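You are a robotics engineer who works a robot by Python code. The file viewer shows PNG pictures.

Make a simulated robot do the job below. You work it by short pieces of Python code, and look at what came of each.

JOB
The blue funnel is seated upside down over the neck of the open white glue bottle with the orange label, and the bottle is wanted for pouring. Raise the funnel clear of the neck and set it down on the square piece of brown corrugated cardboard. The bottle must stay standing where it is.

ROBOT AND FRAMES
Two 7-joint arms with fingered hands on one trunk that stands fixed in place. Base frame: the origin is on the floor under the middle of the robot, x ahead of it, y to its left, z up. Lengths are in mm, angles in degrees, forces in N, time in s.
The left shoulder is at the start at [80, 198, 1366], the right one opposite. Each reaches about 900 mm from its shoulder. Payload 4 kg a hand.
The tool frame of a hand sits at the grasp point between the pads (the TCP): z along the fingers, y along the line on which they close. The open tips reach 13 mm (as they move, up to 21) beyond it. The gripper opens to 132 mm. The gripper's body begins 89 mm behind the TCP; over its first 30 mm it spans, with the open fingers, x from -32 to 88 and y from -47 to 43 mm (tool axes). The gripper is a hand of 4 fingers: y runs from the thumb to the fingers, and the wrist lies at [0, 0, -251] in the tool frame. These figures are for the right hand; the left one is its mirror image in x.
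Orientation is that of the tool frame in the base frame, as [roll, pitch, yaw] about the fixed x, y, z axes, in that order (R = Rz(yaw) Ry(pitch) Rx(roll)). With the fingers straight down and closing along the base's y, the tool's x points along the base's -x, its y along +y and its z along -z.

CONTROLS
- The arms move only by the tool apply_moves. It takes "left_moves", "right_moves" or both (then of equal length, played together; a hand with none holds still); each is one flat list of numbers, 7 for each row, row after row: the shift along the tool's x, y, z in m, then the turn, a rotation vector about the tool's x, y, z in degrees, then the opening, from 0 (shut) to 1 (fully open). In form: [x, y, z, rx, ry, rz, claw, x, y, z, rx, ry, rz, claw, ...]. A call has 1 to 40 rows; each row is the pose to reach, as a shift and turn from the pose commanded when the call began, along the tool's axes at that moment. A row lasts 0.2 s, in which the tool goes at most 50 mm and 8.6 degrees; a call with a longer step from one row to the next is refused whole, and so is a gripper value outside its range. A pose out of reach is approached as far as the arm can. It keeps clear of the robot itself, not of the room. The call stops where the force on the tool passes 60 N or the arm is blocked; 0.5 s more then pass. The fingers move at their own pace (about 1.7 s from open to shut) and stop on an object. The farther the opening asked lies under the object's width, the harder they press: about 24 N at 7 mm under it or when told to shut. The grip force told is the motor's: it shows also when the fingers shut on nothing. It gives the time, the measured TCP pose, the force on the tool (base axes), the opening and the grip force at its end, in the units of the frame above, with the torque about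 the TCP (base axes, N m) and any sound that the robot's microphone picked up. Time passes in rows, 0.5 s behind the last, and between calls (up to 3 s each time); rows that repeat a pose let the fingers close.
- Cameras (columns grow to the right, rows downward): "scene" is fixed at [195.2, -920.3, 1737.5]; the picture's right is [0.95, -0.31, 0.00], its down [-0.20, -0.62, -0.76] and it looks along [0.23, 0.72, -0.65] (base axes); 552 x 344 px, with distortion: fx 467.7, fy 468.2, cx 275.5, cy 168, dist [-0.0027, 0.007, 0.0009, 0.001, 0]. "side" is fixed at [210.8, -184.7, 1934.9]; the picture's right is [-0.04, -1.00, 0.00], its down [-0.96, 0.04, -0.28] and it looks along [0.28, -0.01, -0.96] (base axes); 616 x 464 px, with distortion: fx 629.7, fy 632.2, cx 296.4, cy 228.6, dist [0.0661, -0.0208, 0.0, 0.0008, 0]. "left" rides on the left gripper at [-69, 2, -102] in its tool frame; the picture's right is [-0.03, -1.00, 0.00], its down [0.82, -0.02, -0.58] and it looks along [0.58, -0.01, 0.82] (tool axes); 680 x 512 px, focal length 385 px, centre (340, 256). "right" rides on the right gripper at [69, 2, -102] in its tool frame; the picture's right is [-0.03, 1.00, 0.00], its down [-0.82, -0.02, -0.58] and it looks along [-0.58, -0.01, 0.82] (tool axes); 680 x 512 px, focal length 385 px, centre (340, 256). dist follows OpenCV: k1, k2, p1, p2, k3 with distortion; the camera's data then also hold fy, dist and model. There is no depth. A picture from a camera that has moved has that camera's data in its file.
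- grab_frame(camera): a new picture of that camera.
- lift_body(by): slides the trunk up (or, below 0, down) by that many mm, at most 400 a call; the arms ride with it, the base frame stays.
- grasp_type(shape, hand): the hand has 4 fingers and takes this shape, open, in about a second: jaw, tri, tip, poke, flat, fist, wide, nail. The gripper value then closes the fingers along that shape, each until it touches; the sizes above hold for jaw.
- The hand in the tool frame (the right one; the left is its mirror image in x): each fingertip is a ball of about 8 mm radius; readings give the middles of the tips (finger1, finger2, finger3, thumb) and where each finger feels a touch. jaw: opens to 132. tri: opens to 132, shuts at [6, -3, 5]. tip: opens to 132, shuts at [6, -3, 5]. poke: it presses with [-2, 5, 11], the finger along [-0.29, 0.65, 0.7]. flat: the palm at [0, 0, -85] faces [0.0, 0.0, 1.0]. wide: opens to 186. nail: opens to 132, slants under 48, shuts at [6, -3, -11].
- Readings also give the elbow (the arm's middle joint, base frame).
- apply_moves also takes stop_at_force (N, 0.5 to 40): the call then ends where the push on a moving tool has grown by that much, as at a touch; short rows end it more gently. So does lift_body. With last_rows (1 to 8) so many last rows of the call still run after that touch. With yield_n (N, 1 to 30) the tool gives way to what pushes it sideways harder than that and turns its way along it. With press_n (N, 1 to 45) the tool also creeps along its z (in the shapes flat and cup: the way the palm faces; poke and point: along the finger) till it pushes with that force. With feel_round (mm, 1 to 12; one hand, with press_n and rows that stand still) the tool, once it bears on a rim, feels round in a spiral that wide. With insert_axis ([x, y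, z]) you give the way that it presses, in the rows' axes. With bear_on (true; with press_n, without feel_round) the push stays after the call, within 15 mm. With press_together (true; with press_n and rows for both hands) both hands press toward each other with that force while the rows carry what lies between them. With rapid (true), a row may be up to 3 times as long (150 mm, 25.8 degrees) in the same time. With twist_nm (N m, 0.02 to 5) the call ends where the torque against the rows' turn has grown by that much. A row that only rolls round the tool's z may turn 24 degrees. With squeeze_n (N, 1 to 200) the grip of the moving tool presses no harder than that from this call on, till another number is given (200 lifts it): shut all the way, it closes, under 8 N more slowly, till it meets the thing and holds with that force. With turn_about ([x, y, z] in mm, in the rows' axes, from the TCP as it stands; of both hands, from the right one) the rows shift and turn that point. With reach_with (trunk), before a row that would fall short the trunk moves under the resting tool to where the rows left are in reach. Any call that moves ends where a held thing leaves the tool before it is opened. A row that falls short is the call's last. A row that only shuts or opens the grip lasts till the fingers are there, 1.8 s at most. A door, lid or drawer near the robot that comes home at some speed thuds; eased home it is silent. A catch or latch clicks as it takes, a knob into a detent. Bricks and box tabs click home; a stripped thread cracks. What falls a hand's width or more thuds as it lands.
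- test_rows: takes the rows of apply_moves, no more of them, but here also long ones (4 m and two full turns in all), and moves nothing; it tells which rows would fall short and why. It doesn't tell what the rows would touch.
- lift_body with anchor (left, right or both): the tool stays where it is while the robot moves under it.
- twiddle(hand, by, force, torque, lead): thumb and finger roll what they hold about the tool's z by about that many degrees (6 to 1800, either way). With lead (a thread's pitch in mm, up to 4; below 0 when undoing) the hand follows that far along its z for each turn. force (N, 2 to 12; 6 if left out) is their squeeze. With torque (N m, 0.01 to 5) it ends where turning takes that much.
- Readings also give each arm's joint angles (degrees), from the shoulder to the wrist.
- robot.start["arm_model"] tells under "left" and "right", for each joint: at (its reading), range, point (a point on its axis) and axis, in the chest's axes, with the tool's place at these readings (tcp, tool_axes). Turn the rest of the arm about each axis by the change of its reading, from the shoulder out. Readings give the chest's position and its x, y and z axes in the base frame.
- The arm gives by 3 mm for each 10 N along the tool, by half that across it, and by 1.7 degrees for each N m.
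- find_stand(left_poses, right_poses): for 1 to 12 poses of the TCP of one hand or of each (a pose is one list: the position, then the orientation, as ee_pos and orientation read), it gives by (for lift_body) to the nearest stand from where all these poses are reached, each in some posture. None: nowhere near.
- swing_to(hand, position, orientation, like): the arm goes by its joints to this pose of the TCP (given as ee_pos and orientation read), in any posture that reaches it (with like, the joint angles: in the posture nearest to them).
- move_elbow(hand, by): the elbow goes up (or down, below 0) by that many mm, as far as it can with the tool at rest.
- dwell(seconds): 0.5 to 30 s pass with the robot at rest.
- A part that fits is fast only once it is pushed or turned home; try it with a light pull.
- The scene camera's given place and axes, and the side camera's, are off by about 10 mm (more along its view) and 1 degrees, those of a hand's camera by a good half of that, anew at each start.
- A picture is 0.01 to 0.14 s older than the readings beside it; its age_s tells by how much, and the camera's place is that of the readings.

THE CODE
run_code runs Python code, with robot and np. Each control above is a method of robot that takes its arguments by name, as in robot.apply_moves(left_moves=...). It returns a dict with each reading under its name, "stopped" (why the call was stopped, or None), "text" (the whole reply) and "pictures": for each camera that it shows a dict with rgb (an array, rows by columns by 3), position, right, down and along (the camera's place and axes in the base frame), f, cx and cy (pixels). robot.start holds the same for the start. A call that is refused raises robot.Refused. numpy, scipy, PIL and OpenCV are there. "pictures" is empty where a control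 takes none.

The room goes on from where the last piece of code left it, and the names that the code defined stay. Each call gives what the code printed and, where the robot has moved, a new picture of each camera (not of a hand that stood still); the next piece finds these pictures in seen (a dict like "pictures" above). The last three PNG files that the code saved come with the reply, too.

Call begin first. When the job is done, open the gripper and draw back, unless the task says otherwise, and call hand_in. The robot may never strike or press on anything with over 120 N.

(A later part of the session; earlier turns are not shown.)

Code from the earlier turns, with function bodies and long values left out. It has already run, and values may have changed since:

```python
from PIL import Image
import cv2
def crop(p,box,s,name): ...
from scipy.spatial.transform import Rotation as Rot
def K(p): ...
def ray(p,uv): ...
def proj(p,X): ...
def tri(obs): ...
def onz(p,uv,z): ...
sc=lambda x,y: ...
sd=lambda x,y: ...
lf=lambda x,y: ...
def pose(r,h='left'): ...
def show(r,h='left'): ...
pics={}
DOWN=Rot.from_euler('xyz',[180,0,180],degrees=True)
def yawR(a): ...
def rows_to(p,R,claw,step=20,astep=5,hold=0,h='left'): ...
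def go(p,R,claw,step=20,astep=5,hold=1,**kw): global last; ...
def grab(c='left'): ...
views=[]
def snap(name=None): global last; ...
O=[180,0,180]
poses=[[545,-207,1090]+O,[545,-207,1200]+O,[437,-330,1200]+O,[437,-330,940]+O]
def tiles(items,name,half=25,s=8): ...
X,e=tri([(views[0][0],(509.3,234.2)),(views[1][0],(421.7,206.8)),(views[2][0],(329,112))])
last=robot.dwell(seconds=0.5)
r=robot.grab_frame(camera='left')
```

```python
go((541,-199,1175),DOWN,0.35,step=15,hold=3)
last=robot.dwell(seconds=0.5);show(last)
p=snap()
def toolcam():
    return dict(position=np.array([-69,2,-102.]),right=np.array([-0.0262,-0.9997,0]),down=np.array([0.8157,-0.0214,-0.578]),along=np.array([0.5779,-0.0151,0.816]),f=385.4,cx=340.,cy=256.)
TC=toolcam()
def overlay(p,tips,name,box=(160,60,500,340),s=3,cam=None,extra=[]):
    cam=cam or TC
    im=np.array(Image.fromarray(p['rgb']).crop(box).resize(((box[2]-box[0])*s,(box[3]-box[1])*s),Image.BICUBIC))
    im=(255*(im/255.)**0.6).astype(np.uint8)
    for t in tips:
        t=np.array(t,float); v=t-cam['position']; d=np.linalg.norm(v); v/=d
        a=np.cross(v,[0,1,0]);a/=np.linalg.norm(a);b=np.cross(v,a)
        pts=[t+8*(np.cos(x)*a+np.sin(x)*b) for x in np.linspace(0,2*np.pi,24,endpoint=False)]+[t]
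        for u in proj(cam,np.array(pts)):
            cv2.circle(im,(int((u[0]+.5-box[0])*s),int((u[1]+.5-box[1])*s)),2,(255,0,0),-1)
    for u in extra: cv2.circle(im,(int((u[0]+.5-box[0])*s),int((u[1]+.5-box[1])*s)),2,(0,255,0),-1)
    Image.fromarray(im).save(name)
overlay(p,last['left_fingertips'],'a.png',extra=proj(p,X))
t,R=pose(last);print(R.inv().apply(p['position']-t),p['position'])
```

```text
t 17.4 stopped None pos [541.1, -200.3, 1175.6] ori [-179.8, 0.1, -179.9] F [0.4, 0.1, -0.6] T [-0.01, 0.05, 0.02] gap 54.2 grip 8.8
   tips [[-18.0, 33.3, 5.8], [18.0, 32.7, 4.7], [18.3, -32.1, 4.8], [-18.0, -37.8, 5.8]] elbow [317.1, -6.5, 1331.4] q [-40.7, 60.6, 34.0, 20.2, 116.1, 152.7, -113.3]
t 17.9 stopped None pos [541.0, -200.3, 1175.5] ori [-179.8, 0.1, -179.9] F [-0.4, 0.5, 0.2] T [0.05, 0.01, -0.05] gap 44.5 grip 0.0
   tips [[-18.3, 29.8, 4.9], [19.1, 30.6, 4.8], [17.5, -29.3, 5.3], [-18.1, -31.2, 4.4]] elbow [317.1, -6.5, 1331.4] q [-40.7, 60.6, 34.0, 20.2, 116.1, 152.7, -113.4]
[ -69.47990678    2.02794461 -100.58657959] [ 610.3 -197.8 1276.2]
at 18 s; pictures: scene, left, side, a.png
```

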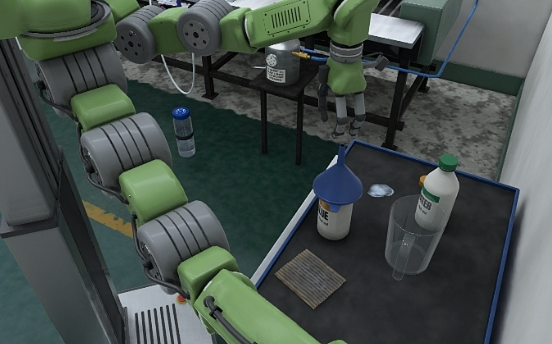

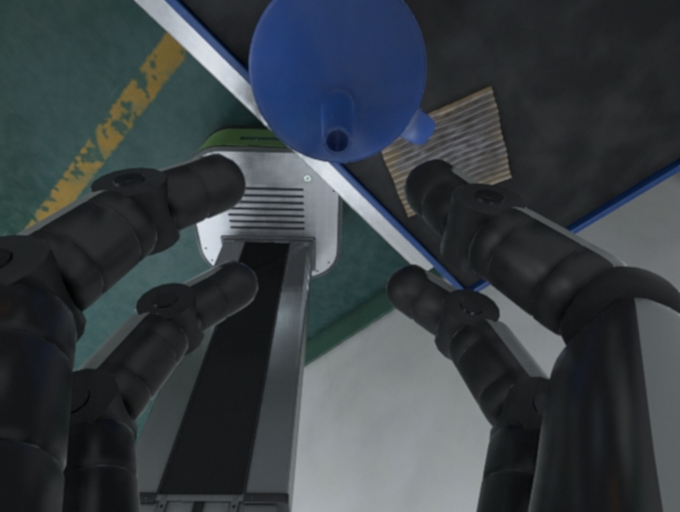

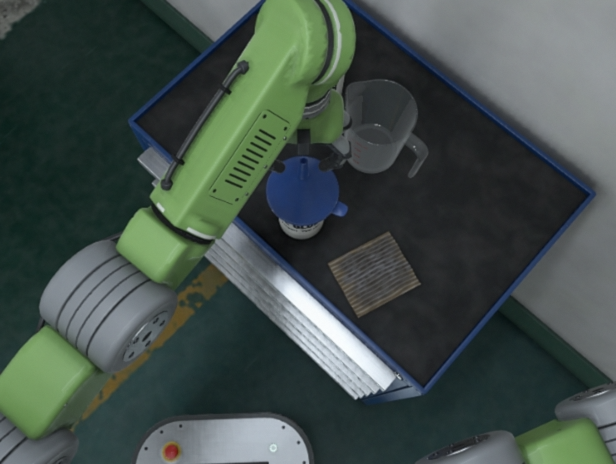

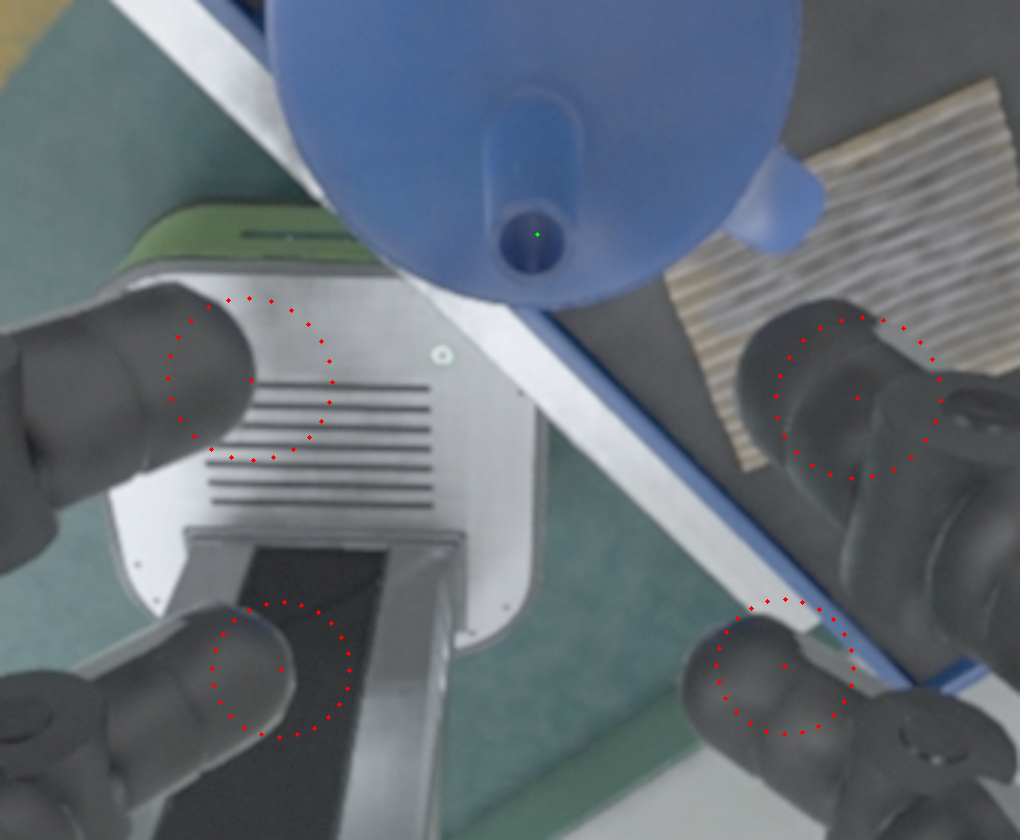

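```python
from scipy.ndimage import map_coordinates, gaussian_filter
from scipy.optimize import least_squares
def edge_pts(p,c,r,a0,a1,w=7,n=16):
    g=gaussian_filter(np.log(p['rgb'].astype(float)+10),(0.6,0.6,0))
    out=[]
    for a in np.radians(np.linspace(a0,a1,n)):
        rr=np.arange(r-w,r+w,0.2); u=c[0]+rr*np.cos(a); v=c[1]+rr*np.sin(a)
        s=np.stack([map_coordinates(g[...,k],[v,u],order=1) for k in range(3)],1)
        s=np.exp(s)
        d=np.linalg.norm(np.gradient(s,axis=0),axis=1); i=np.argmax(d); out.append((u[i],v[i]))
    return np.array(out)
pc=views[3][0]; po=views[2][0]; ps=pics['tip']
D=[(pc,[-18,31.1,5],(217,182),28,-70,60),(pc,[-18,-31.1,5],(434,187),28,140,270),(pc,[18,31.1,5],(235,284),23,-80,60),(pc,[18,-31.1,5],(411,287),23,120,270),
   (ps,[-18,14.5,5],(272,183),27,-80,60),(ps,[-18,-14.5,5],(376,186),27,140,240),(ps,[18,14.5,5],(279,285),22,-70,-20),(ps,[18,-14.5,5],(365,286),22,130,230),
   (po,[-18,74,5],(55,179),31,-110,20),(po,[-18,-74,5],(584,193),30,150,290),(po,[18,74,5],(101,282),25,-110,20),(po,[18,-74,5],(540,291),24,150,290)]
E=[edge_pts(p,c,r,a0,a1) for p,t,c,r,a0,a1 in D]
ims=[]
for p in (pc,ps,po):
    box=(0,130,680,330);s=2
    im=np.array(Image.fromarray(p['rgb']).crop(box).resize((680*s,200*s),Image.BICUBIC));im=(255*(im/255.)**0.6).astype(np.uint8)
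    for d,e in zip(D,E):
        if d[0] is p:
            for u in e: cv2.circle(im,(int((u[0]+.5-box[0])*s),int((u[1]+.5-box[1])*s)),1,(255,0,0),-1)
    ims.append(im)
Image.fromarray(np.vstack(ims)).save('a.png')
def camfrom(x):
    R=Rot.from_rotvec(x[3:6],degrees=True)
    return dict(TC,position=TC['position']+x[:3],right=R.apply(TC['right']),down=R.apply(TC['down']),along=R.apply(TC['along']))
def res(x):
    c=camfrom(x);o=[]
    for d,e in zip(D,E):
        for u in e:
            a,v=ray(c,u);o.append((np.linalg.norm(np.cross(np.array(d[1])-a,v))-x[6])/0.5)
    return np.r_[o,x[:3]/4,x[3:6]/0.4,(x[6]-8)/0.3]
s=least_squares(res,np.r_[np.zeros(6),8],loss='soft_l1');print(s.x.round(2),np.median(abs(res(s.x))))
CAM=camfrom(s.x)
overlay(pc,[d[1] for d in D[:4]],'b.png',cam=CAM)
```

```text
[ 4.97 -3.75  7.86  0.63 -0.37 -0.46  8.4 ] 0.6202481281074306
at 18 s; pictures: a.png, b.png
```

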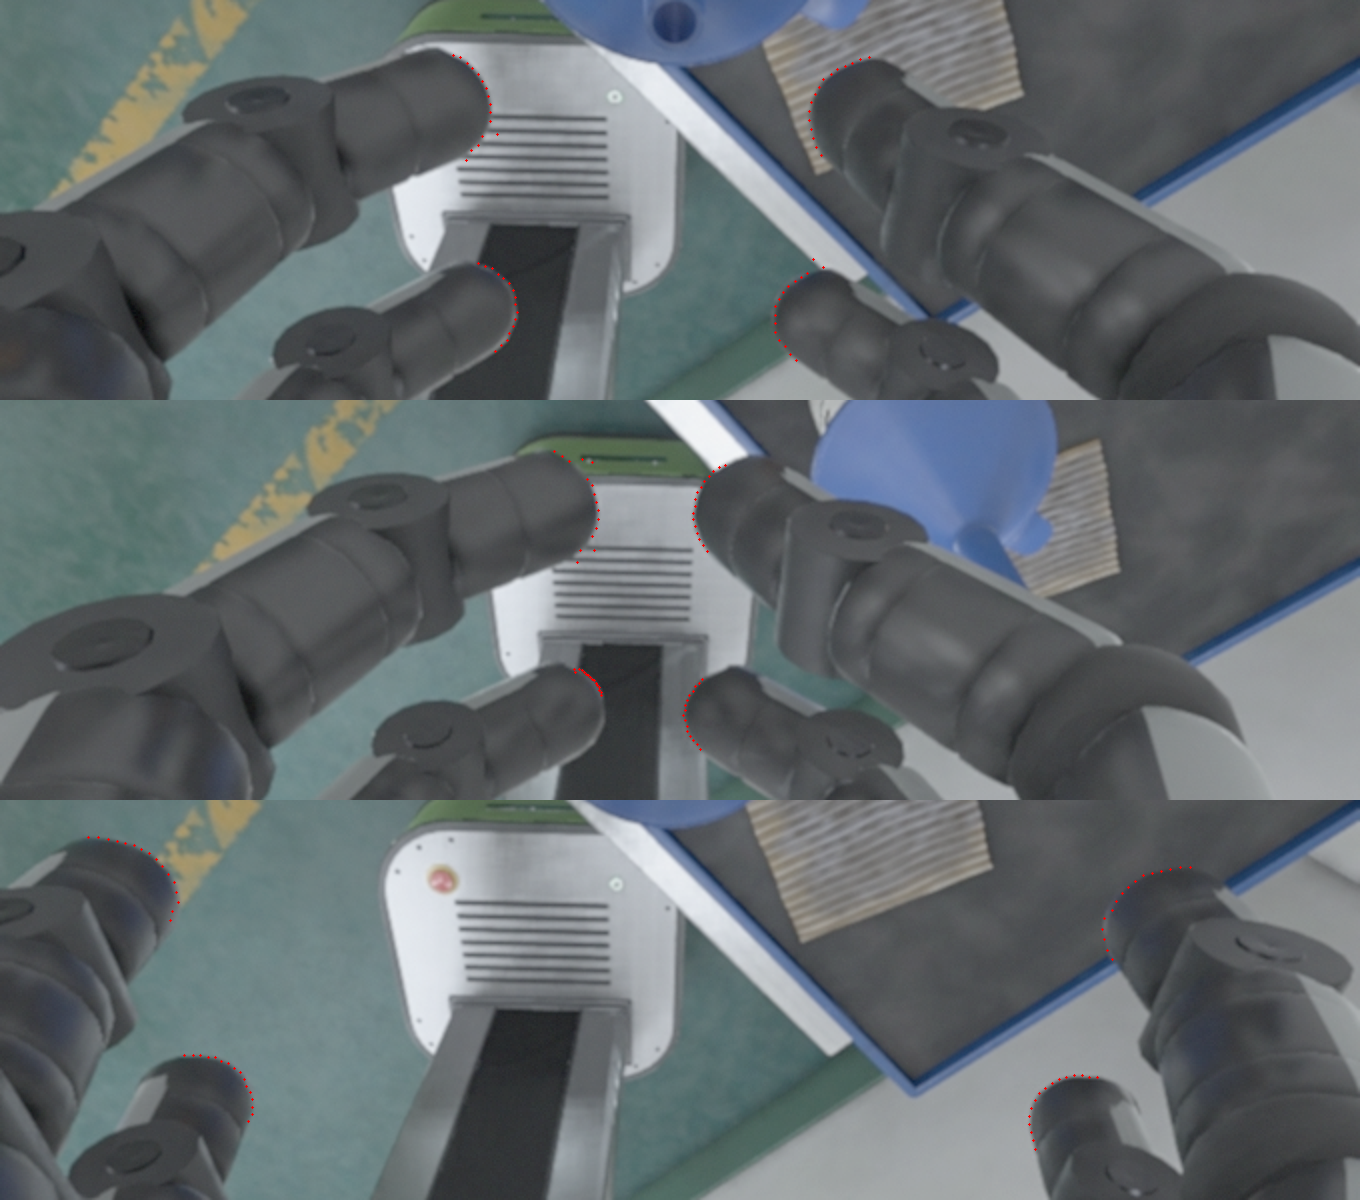

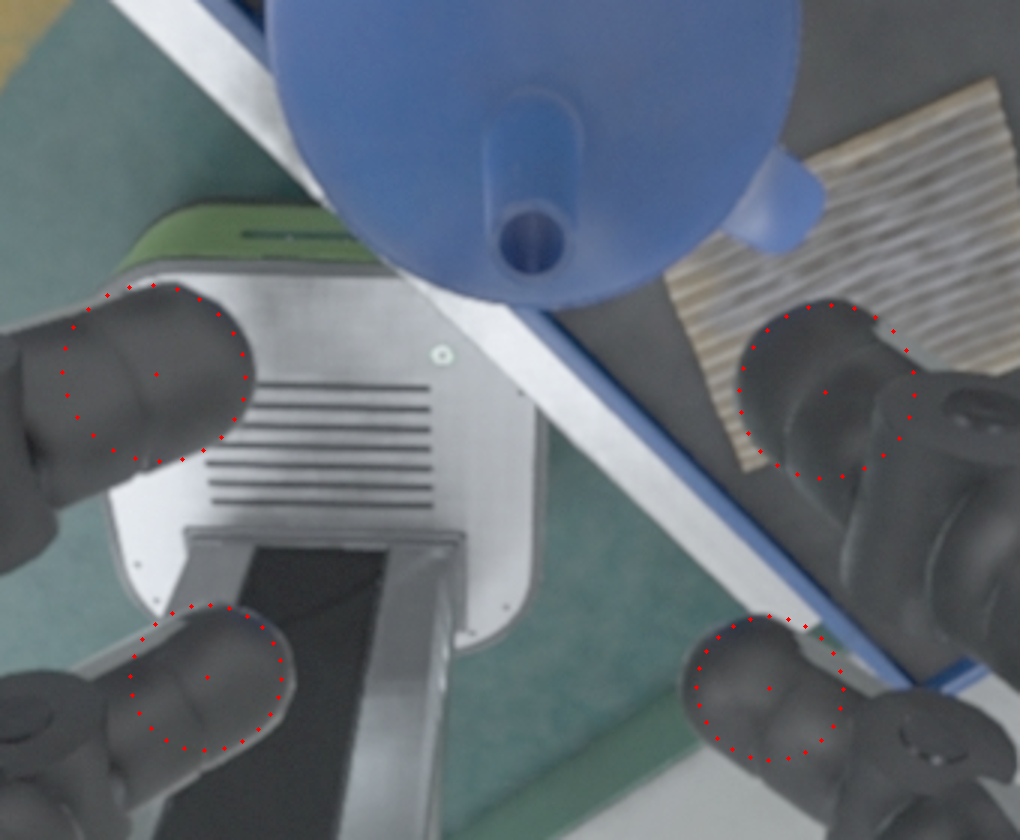

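```python
def toolpose(p):
    A=np.stack([p['right'],p['down'],p['along']],1);B=np.stack([TC['right'],TC['down'],TC['along']],1)
    R=Rot.from_matrix(A@np.linalg.inv(B)); return p['position']-R.apply(TC['position']),R
def fix(p):
    t,R=toolpose(p)
    return dict(p,position=t+R.apply(CAM['position']),right=R.apply(CAM['right']),down=R.apply(CAM['down']),along=R.apply(CAM['along']))
V=[fix(v[0]) for v in views]
tipobs=[(V[0],(509.3,234.2)),(V[1],(421.8,207.0)),(V[2],(328.5,112.7)),(V[3],(336.8,140.3))]
print(tri(tipobs),tri(tipobs[2:]))
print('c2',tri([(V[0],(549,150)),(V[1],(510,128.5)),(V[2],(476,78.5)),(V[3],(491.5,85.5))]))
print('c4',tri([(V[0],(474.3,245)),(V[1],(436,234.5)),(V[2],(401,201)),(V[3],(408,217))]))
print('c3',tri([(V[1],(524.5,202)),(V[2],(496,163.5)),(V[3],(512,178))]))
for v in views: print(toolpose(v[0])[0].round(1),v[1][0])
go((538,-203,1140),DOWN,0.35,step=10,hold=3)
p=snap();V.append(fix(p));print(toolpose(p)[0])
overlay(p,last['left_fingertips'],'a.png',cam=CAM,extra=proj(V[-1],tri(tipobs)[0]))
```

```text
(array([ 555.8, -205.1, 1114.1]), [1.0, 0.8, 0.9, 1.7]) (array([ 558.7, -205. , 1125.9]), [1.2, 1.2])
c2 (array([ 529.1, -365.3,  850.7]), [0.5, 0.5, 1.4, 1.8])
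c4 (array([ 377.4, -300.2,  853.8]), [0.2, 0.2, 1.6, 2.0])
c3 (array([ 429.3, -416.3,  846.7]), [0.4, 1.8, 1.6])
[ 634.4  -75.  1254.6] [ 632.9  -76.9 1255.9]
[ 601.1 -147.2 1229.3] [ 599.1 -148.9 1230.1]
[ 543.6 -205.9 1218.4] [ 542.6 -203.8 1219.5]
[ 541.2 -200.  1174.2] [ 541.  -200.3 1175.5]
t 19.8 stopped None pos [537.5, -203.0, 1139.7] ori [-179.8, 0.1, -179.9] F [-0.1, 0.2, -1.3] T [-0.02, -0.01, 0.0] gap 45.8 grip 0.0
   tips [[-18.2, 30.7, 5.0], [18.4, 30.3, 5.3], [17.9, -30.6, 5.0], [-18.1, -31.2, 4.4]] elbow [309.5, -2.6, 1308.6] q [-41.1, 55.8, 33.7, 23.3, 120.5, 147.4, -108.6]
[ 538.59485016 -203.84251253 1139.50852765]
at 20 s; pictures: scene, left, side, a.png
```

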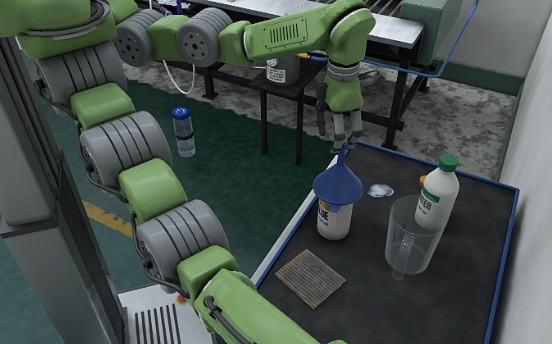

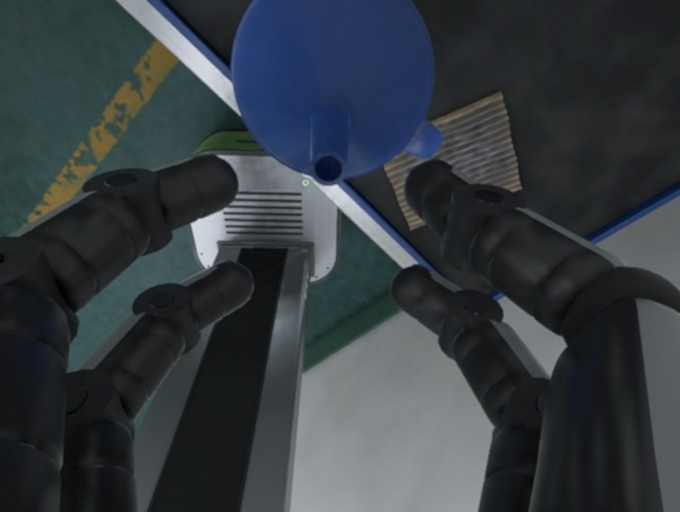

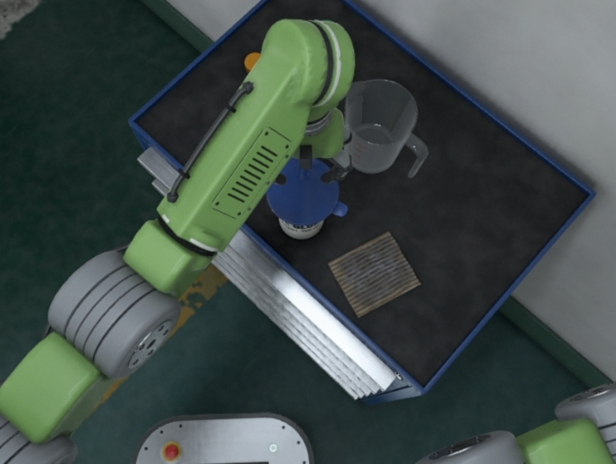

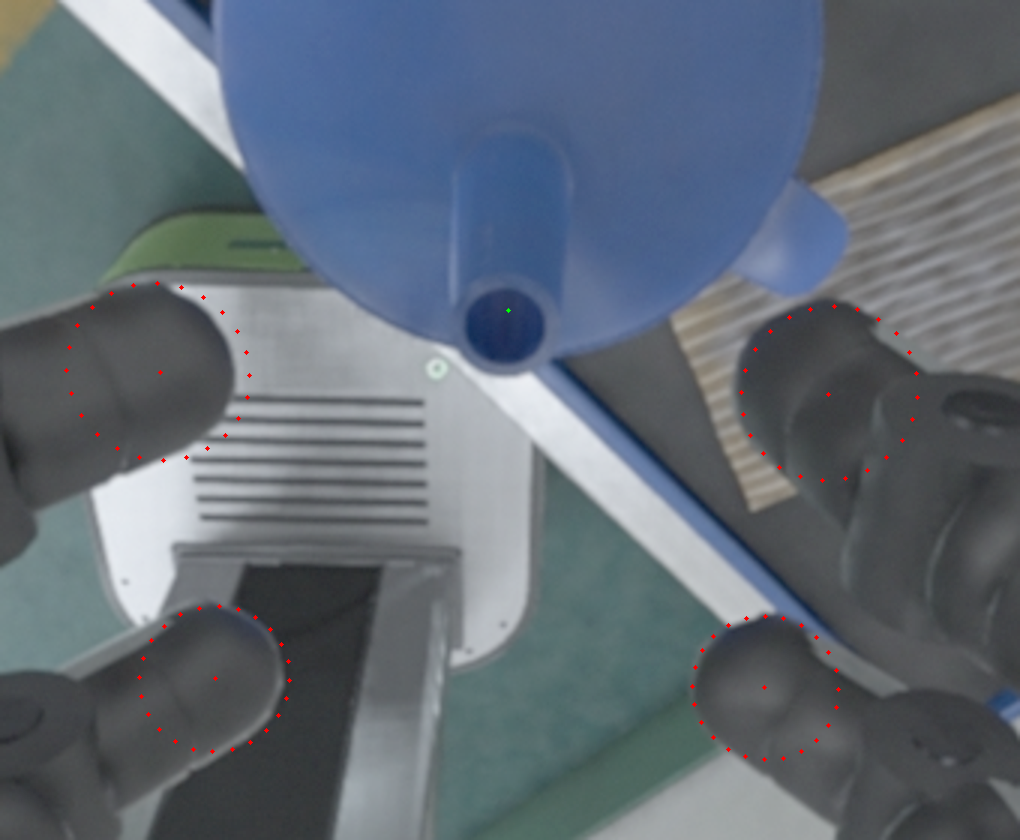

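```python
tipobs.append((V[4],(327.8,167.8)))
print(tri(tipobs),tri(tipobs[2:]),tri(tipobs[3:]))
go((536.5,-204,1098),DOWN,0.35,step=6,hold=2,stop_at_force=4)
p=snap();V.append(fix(p));print(toolpose(p)[0])
overlay(p,last['left_fingertips'],'a.png',cam=CAM,extra=proj(V[-1],tri(tipobs)[0]))
```

```text
(array([ 555.6, -205. , 1114.4]), [1.2, 1.0, 1.1, 1.4, 1.3]) (array([ 558.5, -204.9, 1124.9]), [1.2, 1.1, 0.1]) (array([ 554.7, -204.4, 1115.3]), [0.3, 0.3])
t 22.7 stopped None pos [537.6, -206.0, 1097.2] ori [-179.8, 0.1, -179.9] F [-0.1, -0.2, -0.8] T [0.0, 0.02, 0.02] gap 45.8 grip 0.1
   tips [[-18.2, 30.7, 5.0], [18.4, 30.3, 5.3], [17.9, -30.6, 5.0], [-18.1, -31.2, 4.4]] elbow [310.4, -3.0, 1278.7] q [-41.2, 52.7, 29.3, 28.4, 124.5, 142.3, -104.5]
[ 539.2192767  -205.28242664 1097.26287373]
at 23 s; pictures: scene, left, side, a.png
```

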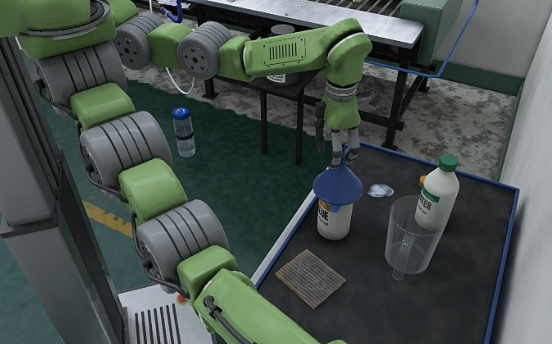

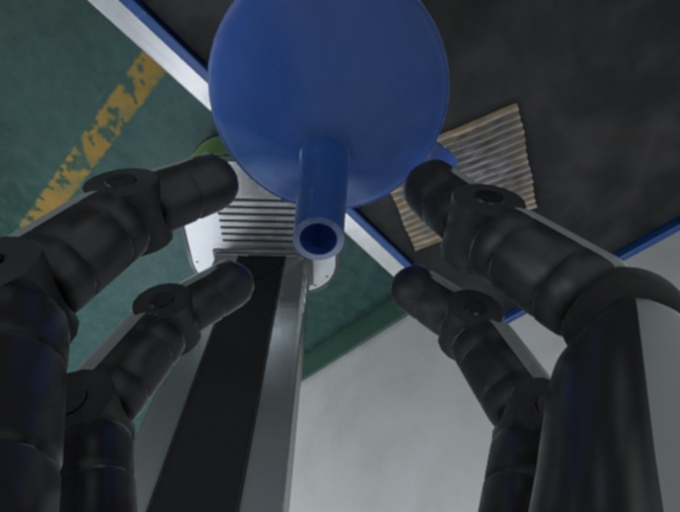

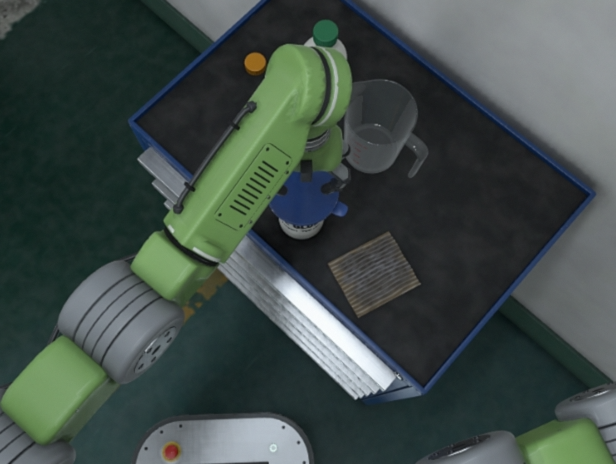

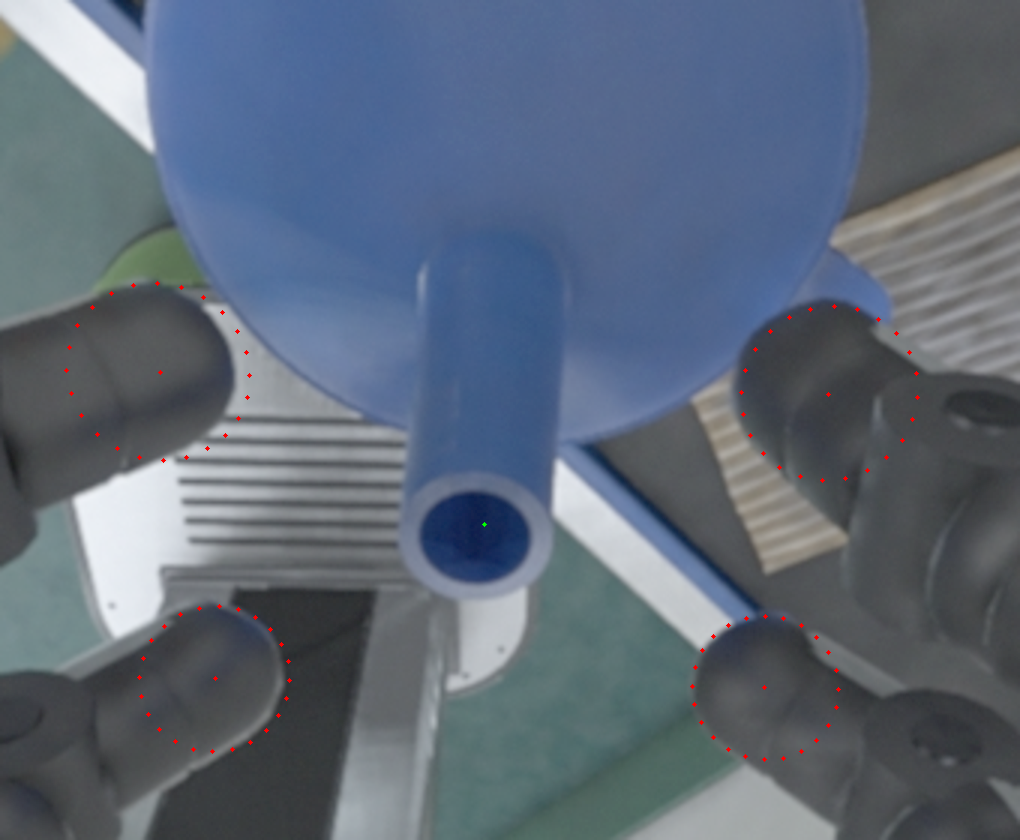

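```python
tipobs.append((V[5],(160+475.5/3-.5,60+536/3-.5)))
t,R=toolpose(views[5][0])
for sel in (tipobs,tipobs[3:],tipobs[4:],tipobs[:2]+tipobs[5:]):
    X,e=tri(sel);print(X,e,R.inv().apply(X-t).round(1))
# rim fit
def bluemask(p):
    a=gaussian_filter(p['rgb'].astype(float),(0.7,0.7,0));return ((a[...,2]-a[...,0])>22)&((a[...,2]-a[...,1])>14)
def rimpts(p,c,r,angs,w=12):
    g=gaussian_filter(p['rgb'].astype(float),(0.7,0.7,0));b=g[...,2]-0.5*(g[...,0]+g[...,1]);o=[]
    for a in np.radians(angs):
        rr=np.arange(r-w,r+w,.2);u=c[0]+rr*np.cos(a);v=c[1]+rr*np.sin(a)
        if v.min()<2: continue
        s=map_coordinates(b,[v,u],order=1);i=np.argmin(np.gradient(s));o.append((u[i],v[i]))
    return o
A=list(range(-180,15,10))+list(range(120,180,10))
RP=[rimpts(V[0],(467,162),58,list(range(-180,15,10))+list(range(100,180,10))),rimpts(V[1],(399,133),67,A),rimpts(V[2],(333,66),77,A),rimpts(V[3],(338,72),89,A),rimpts(V[4],(333,80),101,A),rimpts(V[5],(329,90),120,A)]
def rres(x):
    n=np.array([x[4],x[5],1.]);o=[]
    for p,pts in zip(V,RP):
        for u in pts:
            a,v=ray(p,u);Y=a+v*((x[:3]-a)@n)/(v@n);o.append(np.linalg.norm(Y-x[:3])-x[3])
    return np.array(o)
s2=least_squares(rres,[556,-205,990,55,0,0],loss='soft_l1');print(s2.x.round(3),np.median(abs(rres(s2.x))))
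```

```text
[ 555.8 -204.8 1115.3] [1.3, 1.2, 1.3, 1.2, 1.2, 0.8] [-16.6   0.4 -18.1]
[ 554.3 -204.4 1114.1] [0.3, 0.4, 0.1] [-15.1   0.8 -16.9]
[ 553.9 -204.5 1113.5] [0.2, 0.2] [-14.7   0.7 -16.3]
[ 557.6 -204.1 1117.3] [0.7, 0.6, 1.1] [-18.4   1.1 -20.1]
[ 5.58835e+02 -2.05666e+02  9.97659e+02  5.71450e+01  6.80000e-02
  3.00000e-02] 0.6426523620544202
at 23 s; pictures: none, as the robot has not moved
```

```python
last=robot.apply_moves(left_moves=[0.0018,0.0003,0.003,0,0,0,0.35]*2);show(last)
last=robot.apply_moves(left_moves=[0,0,0,0,0,0,0.16]*2);show(last)
p=snap();overlay(p,last['left_fingertips'],'a.png',cam=CAM)
last=robot.apply_moves(left_moves=[0,0,0,0,0,0,0.0]*4,squeeze_n=10);show(last)
print(last['text'])
p=snap();overlay(p,last['left_fingertips'],'b.png',cam=CAM)
```

```text
t 23.2 stopped None pos [534.4, -204.6, 1096.0] ori [-179.8, 0.1, -179.9] F [-0.2, 0.2, 0.0] T [0.0, 0.0, 0.0] gap 45.8 grip 0.1
   tips [[-18.2, 30.7, 5.0], [18.4, 30.3, 5.3], [17.9, -30.6, 5.0], [-18.1, -31.2, 4.4]] elbow [307.1, -2.5, 1277.9] q [-41.3, 51.6, 30.1, 28.9, 124.3, 142.6, -104.6]
t 24.7 stopped None pos [534.6, -204.6, 1096.1] ori [-179.8, 0.1, -179.9] F [0.2, 0.2, 0.2] T [-0.01, 0.0, 0.0] gap 20.8 grip 0.1
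   tips [[-17.3, 20.5, 6.3], [17.8, 18.2, 6.3], [18.0, -18.0, 5.6], [-18.4, -19.5, 4.7]] elbow [307.1, -2.5, 1277.9] q [-41.3, 51.7, 30.0, 28.9, 124.3, 142.6, -104.6]
t 26.1 stopped None pos [534.6, -204.7, 1096.1] ori [-179.8, 0.1, -179.9] F [-0.2, -0.1, -0.1] T [0.02, 0.03, 0.0] gap 8.9 grip 6.1
   tips [[-18.0, 13.6, 4.9], [17.8, 6.1, 4.1], [17.9, -5.6, 3.6], [-17.6, -13.1, 5.6]] elbow [307.1, -2.5, 1277.9] q [-41.3, 51.7, 30.0, 28.9, 124.3, 142.6, -104.6]
   left_touch [[-16.7, 7.4, 6.7], None, None, [-17.0, -9.2, 4.9]]
time: 26.1
left_ee_pos: [534.6, -204.7, 1096.1]
left_orientation: [-179.8, 0.1, -179.9]
left_contact_force: [-0.2, -0.1, -0.1]
left_mean force: [0.16, 0.16, -0.03]
left_torque: [0.02, 0.03, 0.0]
left_finger_gap: 8.9
left_grip_force: 6.1
left_shape: jaw
left_fingertips: [[-18.0, 13.6, 4.9], [17.8, 6.1, 4.1], [17.9, -5.6, 3.6], [-17.6, -13.1, 5.6]]
left_touch: [[-16.7, 7.4, 6.7], -, -, [-17.0, -9.2, 4.9]]
left_joint angles: [-41.3, 51.7, 30.0, 28.9, 124.3, 142.6, -104.6]
left_elbow: [307.1, -2.5, 1277.9]
right_ee_pos: [282.3, -783.9, 1101.4]
right_orientation: [179.9, 0.1, -180.0]
right_contact_force: [0.4, 0.0, 0.1]
right_mean force: [0.11, -0.03, -0.08]
right_torque: [-0.05, 0.01, 0.0]
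right_finger_gap: 131.8
right_grip_force: 0.1
right_shape: jaw
right_fingertips: [[18.2, 73.4, 4.7], [-18.2, 74.0, 4.2], [-18.0, -73.3, 4.4], [17.4, -73.9, 4.8]]
right_joint angles: [71.1, 68.9, -6.2, 51.8, 116.6, 152.0, -44.6]
right_elbow: [184.7, -505.9, 1262.1]
left joints allow a turn about the tool's z of: [80.0, -290.0]
trunk travel left (down, up): [-775.0, 65.0]
chest position: [3.2, -4.4, 1368.9]
chest axes: [[1.0, 0.0, -0.0023], [0.0, 1.0, 0.0033], [0.0023, -0.0033, 1.0]]
at 26 s; pictures: scene, left, side, a.png, b.png
```

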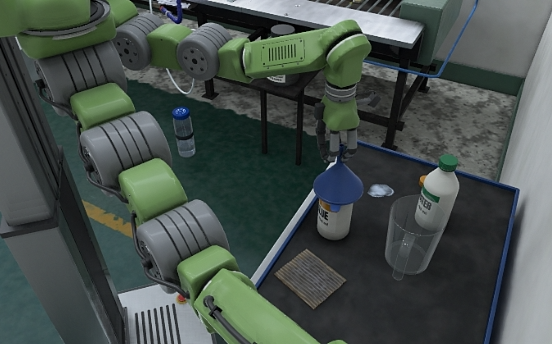

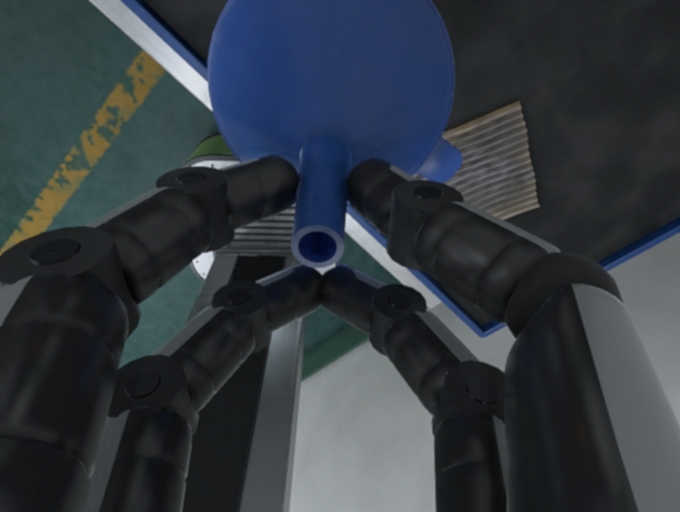

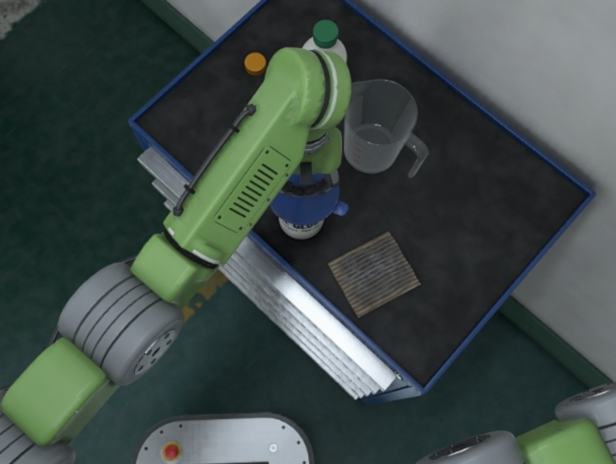

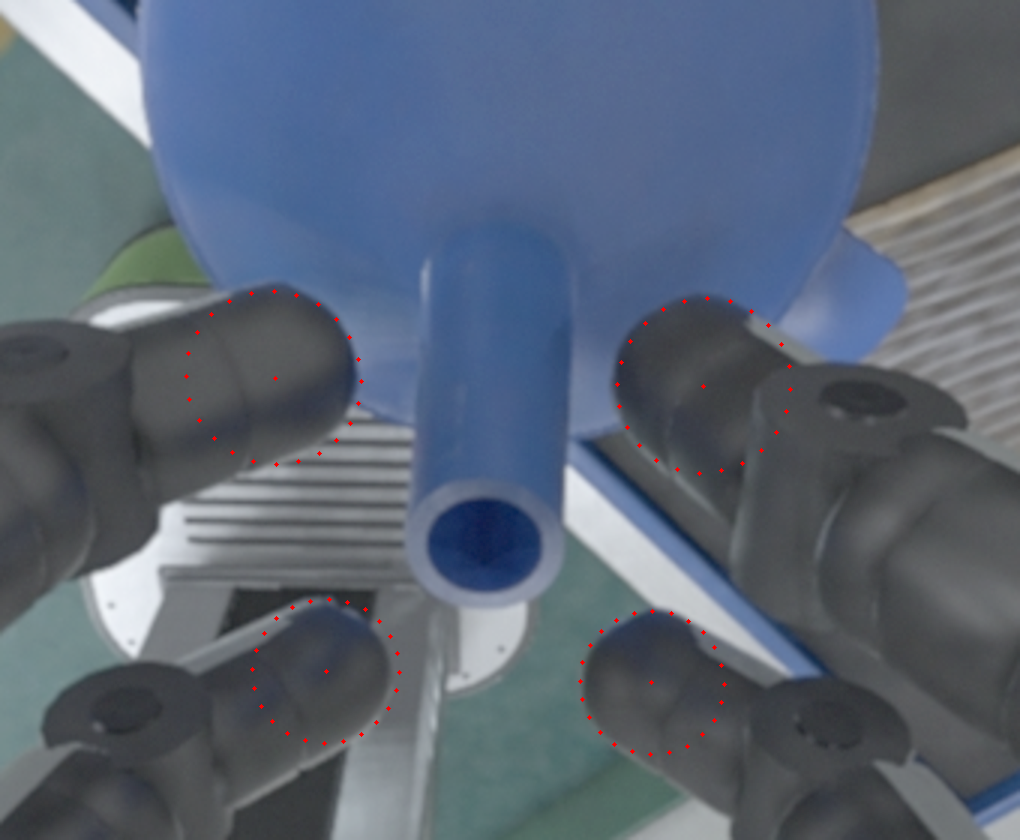

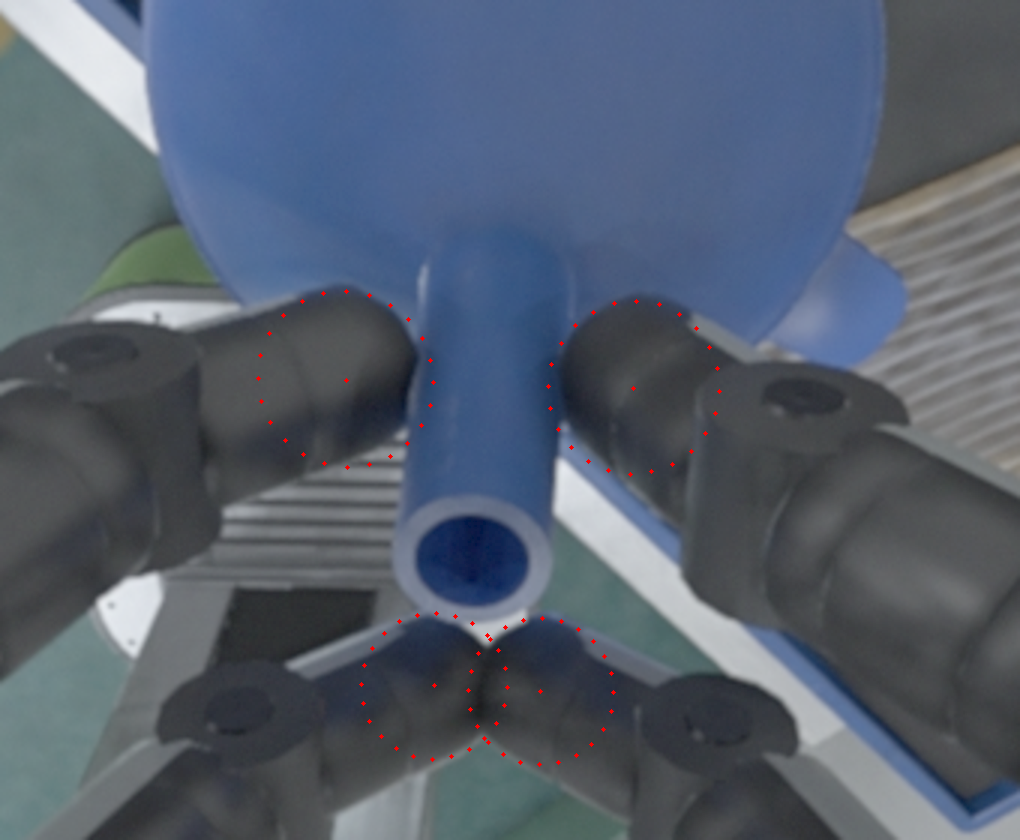

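```python
last=robot.dwell(seconds=1.0);show(last);print(last.get('left_mean force'))
rows=[]
for i in range(1,6): rows+=[0,0,-0.003*i,0,0,0,0]
last=robot.apply_moves(left_moves=rows,stop_at_force=4);show(last)
last=robot.dwell(seconds=1.0);show(last);print(last.get('left_mean force'))
p=snap();overlay(p,last['left_fingertips'],'a.png',cam=CAM)
crop(grab('scene'),(260,100,480,330),4,'b.png')
```

```text
t 27.1 stopped None pos [534.6, -204.7, 1096.1] ori [-179.8, 0.1, -179.9] F [0.6, 0.7, 0.5] T [-0.01, 0.01, -0.03] gap 8.8 grip 5.8
   tips [[-18.0, 13.6, 4.9], [17.8, 6.1, 4.1], [17.9, -5.6, 3.6], [-17.6, -13.1, 5.6]] elbow [307.1, -2.5, 1277.9] q [-41.3, 51.7, 30.0, 28.9, 124.3, 142.6, -104.6]
   left_touch [[-16.8, 7.8, 5.2], None, None, [-17.6, -9.1, 4.6]]
[0.33, 0.15, 0.05]
t 28.5 stopped None pos [535.7, -205.3, 1109.9] ori [-179.8, 0.1, -179.9] F [0.6, -0.4, 0.0] T [0.02, -0.01, 0.03] gap 8.8 grip 6.3
   tips [[-18.0, 13.6, 4.9], [17.8, 6.1, 4.1], [17.9, -5.6, 3.6], [-17.6, -13.1, 5.6]] elbow [310.3, -1.5, 1286.2] q [-41.2, 52.9, 31.5, 27.0, 122.9, 144.4, -106.0]
   left_touch [[-16.7, 7.3, 5.9], None, None, [-17.0, -9.2, 4.9]]
t 29.5 stopped None pos [535.6, -205.4, 1109.9] ori [-179.8, 0.1, -179.9] F [0.0, -0.6, -0.4] T [0.01, -0.04, 0.01] gap 8.8 grip 5.8
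   tips [[-18.0, 13.6, 4.9], [17.8, 6.1, 4.1], [17.9, -5.6, 3.6], [-17.6, -13.1, 5.6]] elbow [310.3, -1.5, 1286.2] q [-41.2, 52.9, 31.4, 27.0, 123.0, 144.4, -106.0]
   left_touch [[-16.6, 7.9, 6.1], None, None, [-16.7, -9.0, 5.3]]
[-0.07, -0.04, -0.11]
at 30 s; pictures: scene, left, side, a.png, b.png
```

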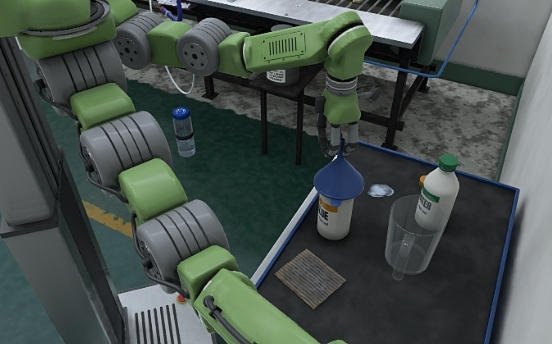

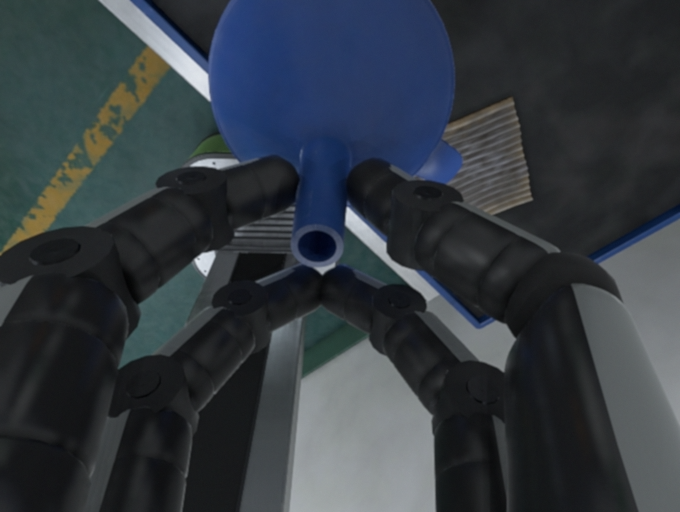

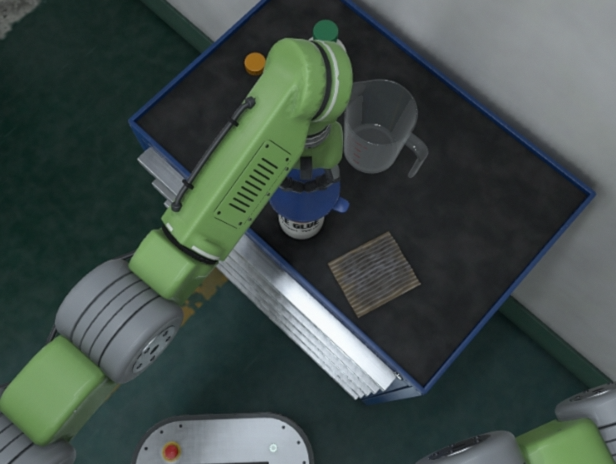

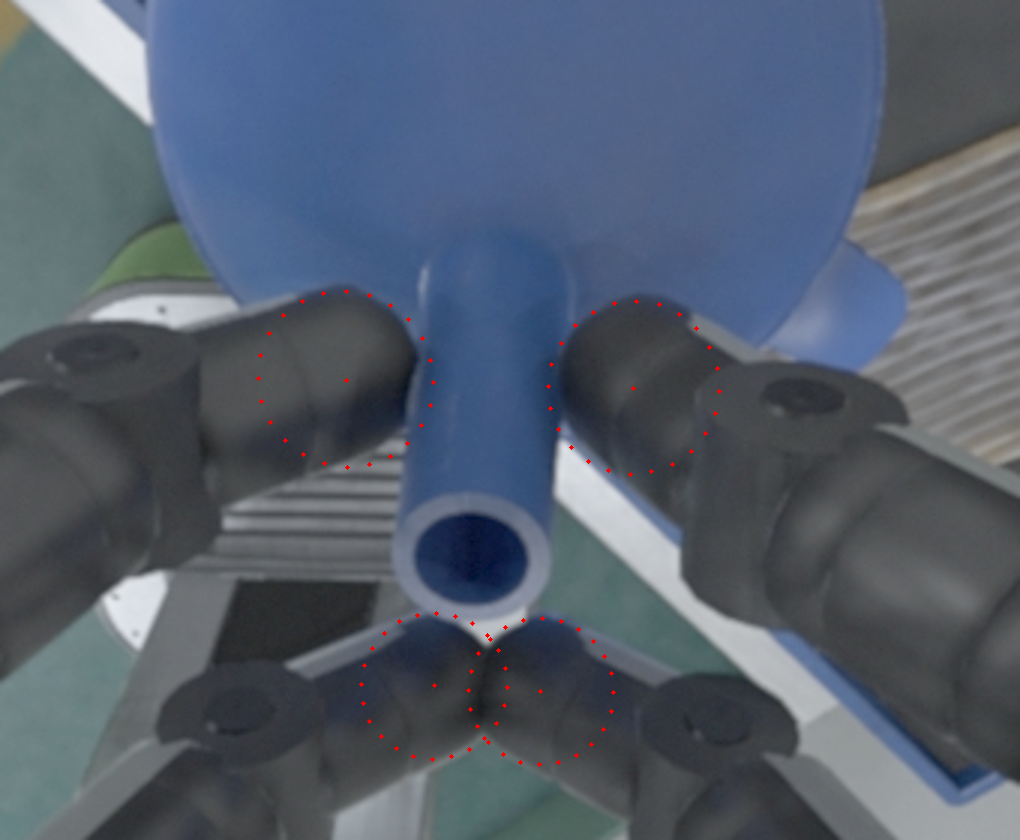

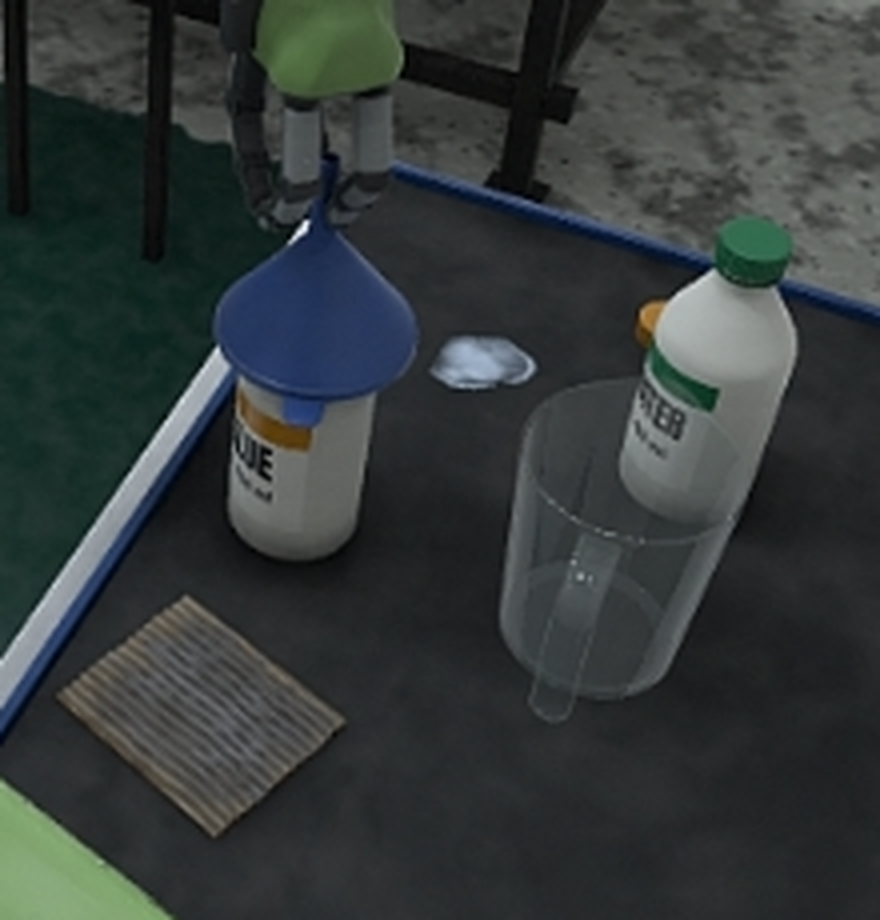

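```python
rows=[]
for i in range(1,13): rows+=[0,0,-0.086*i/12,0,0,0,0]
print(robot.test_rows(left_moves=rows)['text'])
last=robot.apply_moves(left_moves=rows,stop_at_force=4);show(last)
last=robot.dwell(seconds=1.0);show(last);print(last.get('left_mean force'))
p=snap()
crop(grab('scene'),(260,80,480,330),4,'b.png')
```

```text
every row is in reach
left fingertips at the last pose, as now bent (base frame): [[553.0, -191.0, 1191.0], [517.0, -198.0, 1192.0], [517.0, -210.0, 1192.0], [553.0, -219.0, 1191.0]]
t 33.4 stopped None pos [535.9, -205.2, 1195.3] ori [-179.8, 0.0, -179.9] F [0.8, -0.1, -0.4] T [0.0, -0.02, -0.01] gap 7.7 grip 6.2
   tips [[-17.8, 14.8, 6.6], [17.8, 6.1, 4.1], [17.9, -5.6, 3.6], [-17.5, -12.3, 5.1]] elbow [310.3, -6.8, 1353.7] q [-41.2, 63.0, 36.5, 15.0, 116.9, 151.9, -112.1]
   left_touch [[-16.9, 9.8, 6.3], None, None, [-16.1, -7.5, 4.5]]
t 34.4 stopped None pos [536.0, -205.2, 1195.2] ori [-179.8, 0.1, -179.9] F [0.5, -0.2, -1.0] T [0.02, 0.0, -0.01] gap 7.7 grip 5.6
   tips [[-17.8, 14.8, 6.6], [17.8, 6.1, 4.1], [17.9, -5.6, 3.6], [-17.5, -12.3, 5.1]] elbow [310.3, -6.8, 1353.7] q [-41.2, 63.0, 36.5, 15.0, 116.9, 151.8, -112.0]
   left_touch [[-17.1, 9.3, 5.9], None, None, [-16.6, -8.0, 5.4]]
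[0.12, 0.32, -0.35]
at 34 s; pictures: scene, left, side, b.png
```

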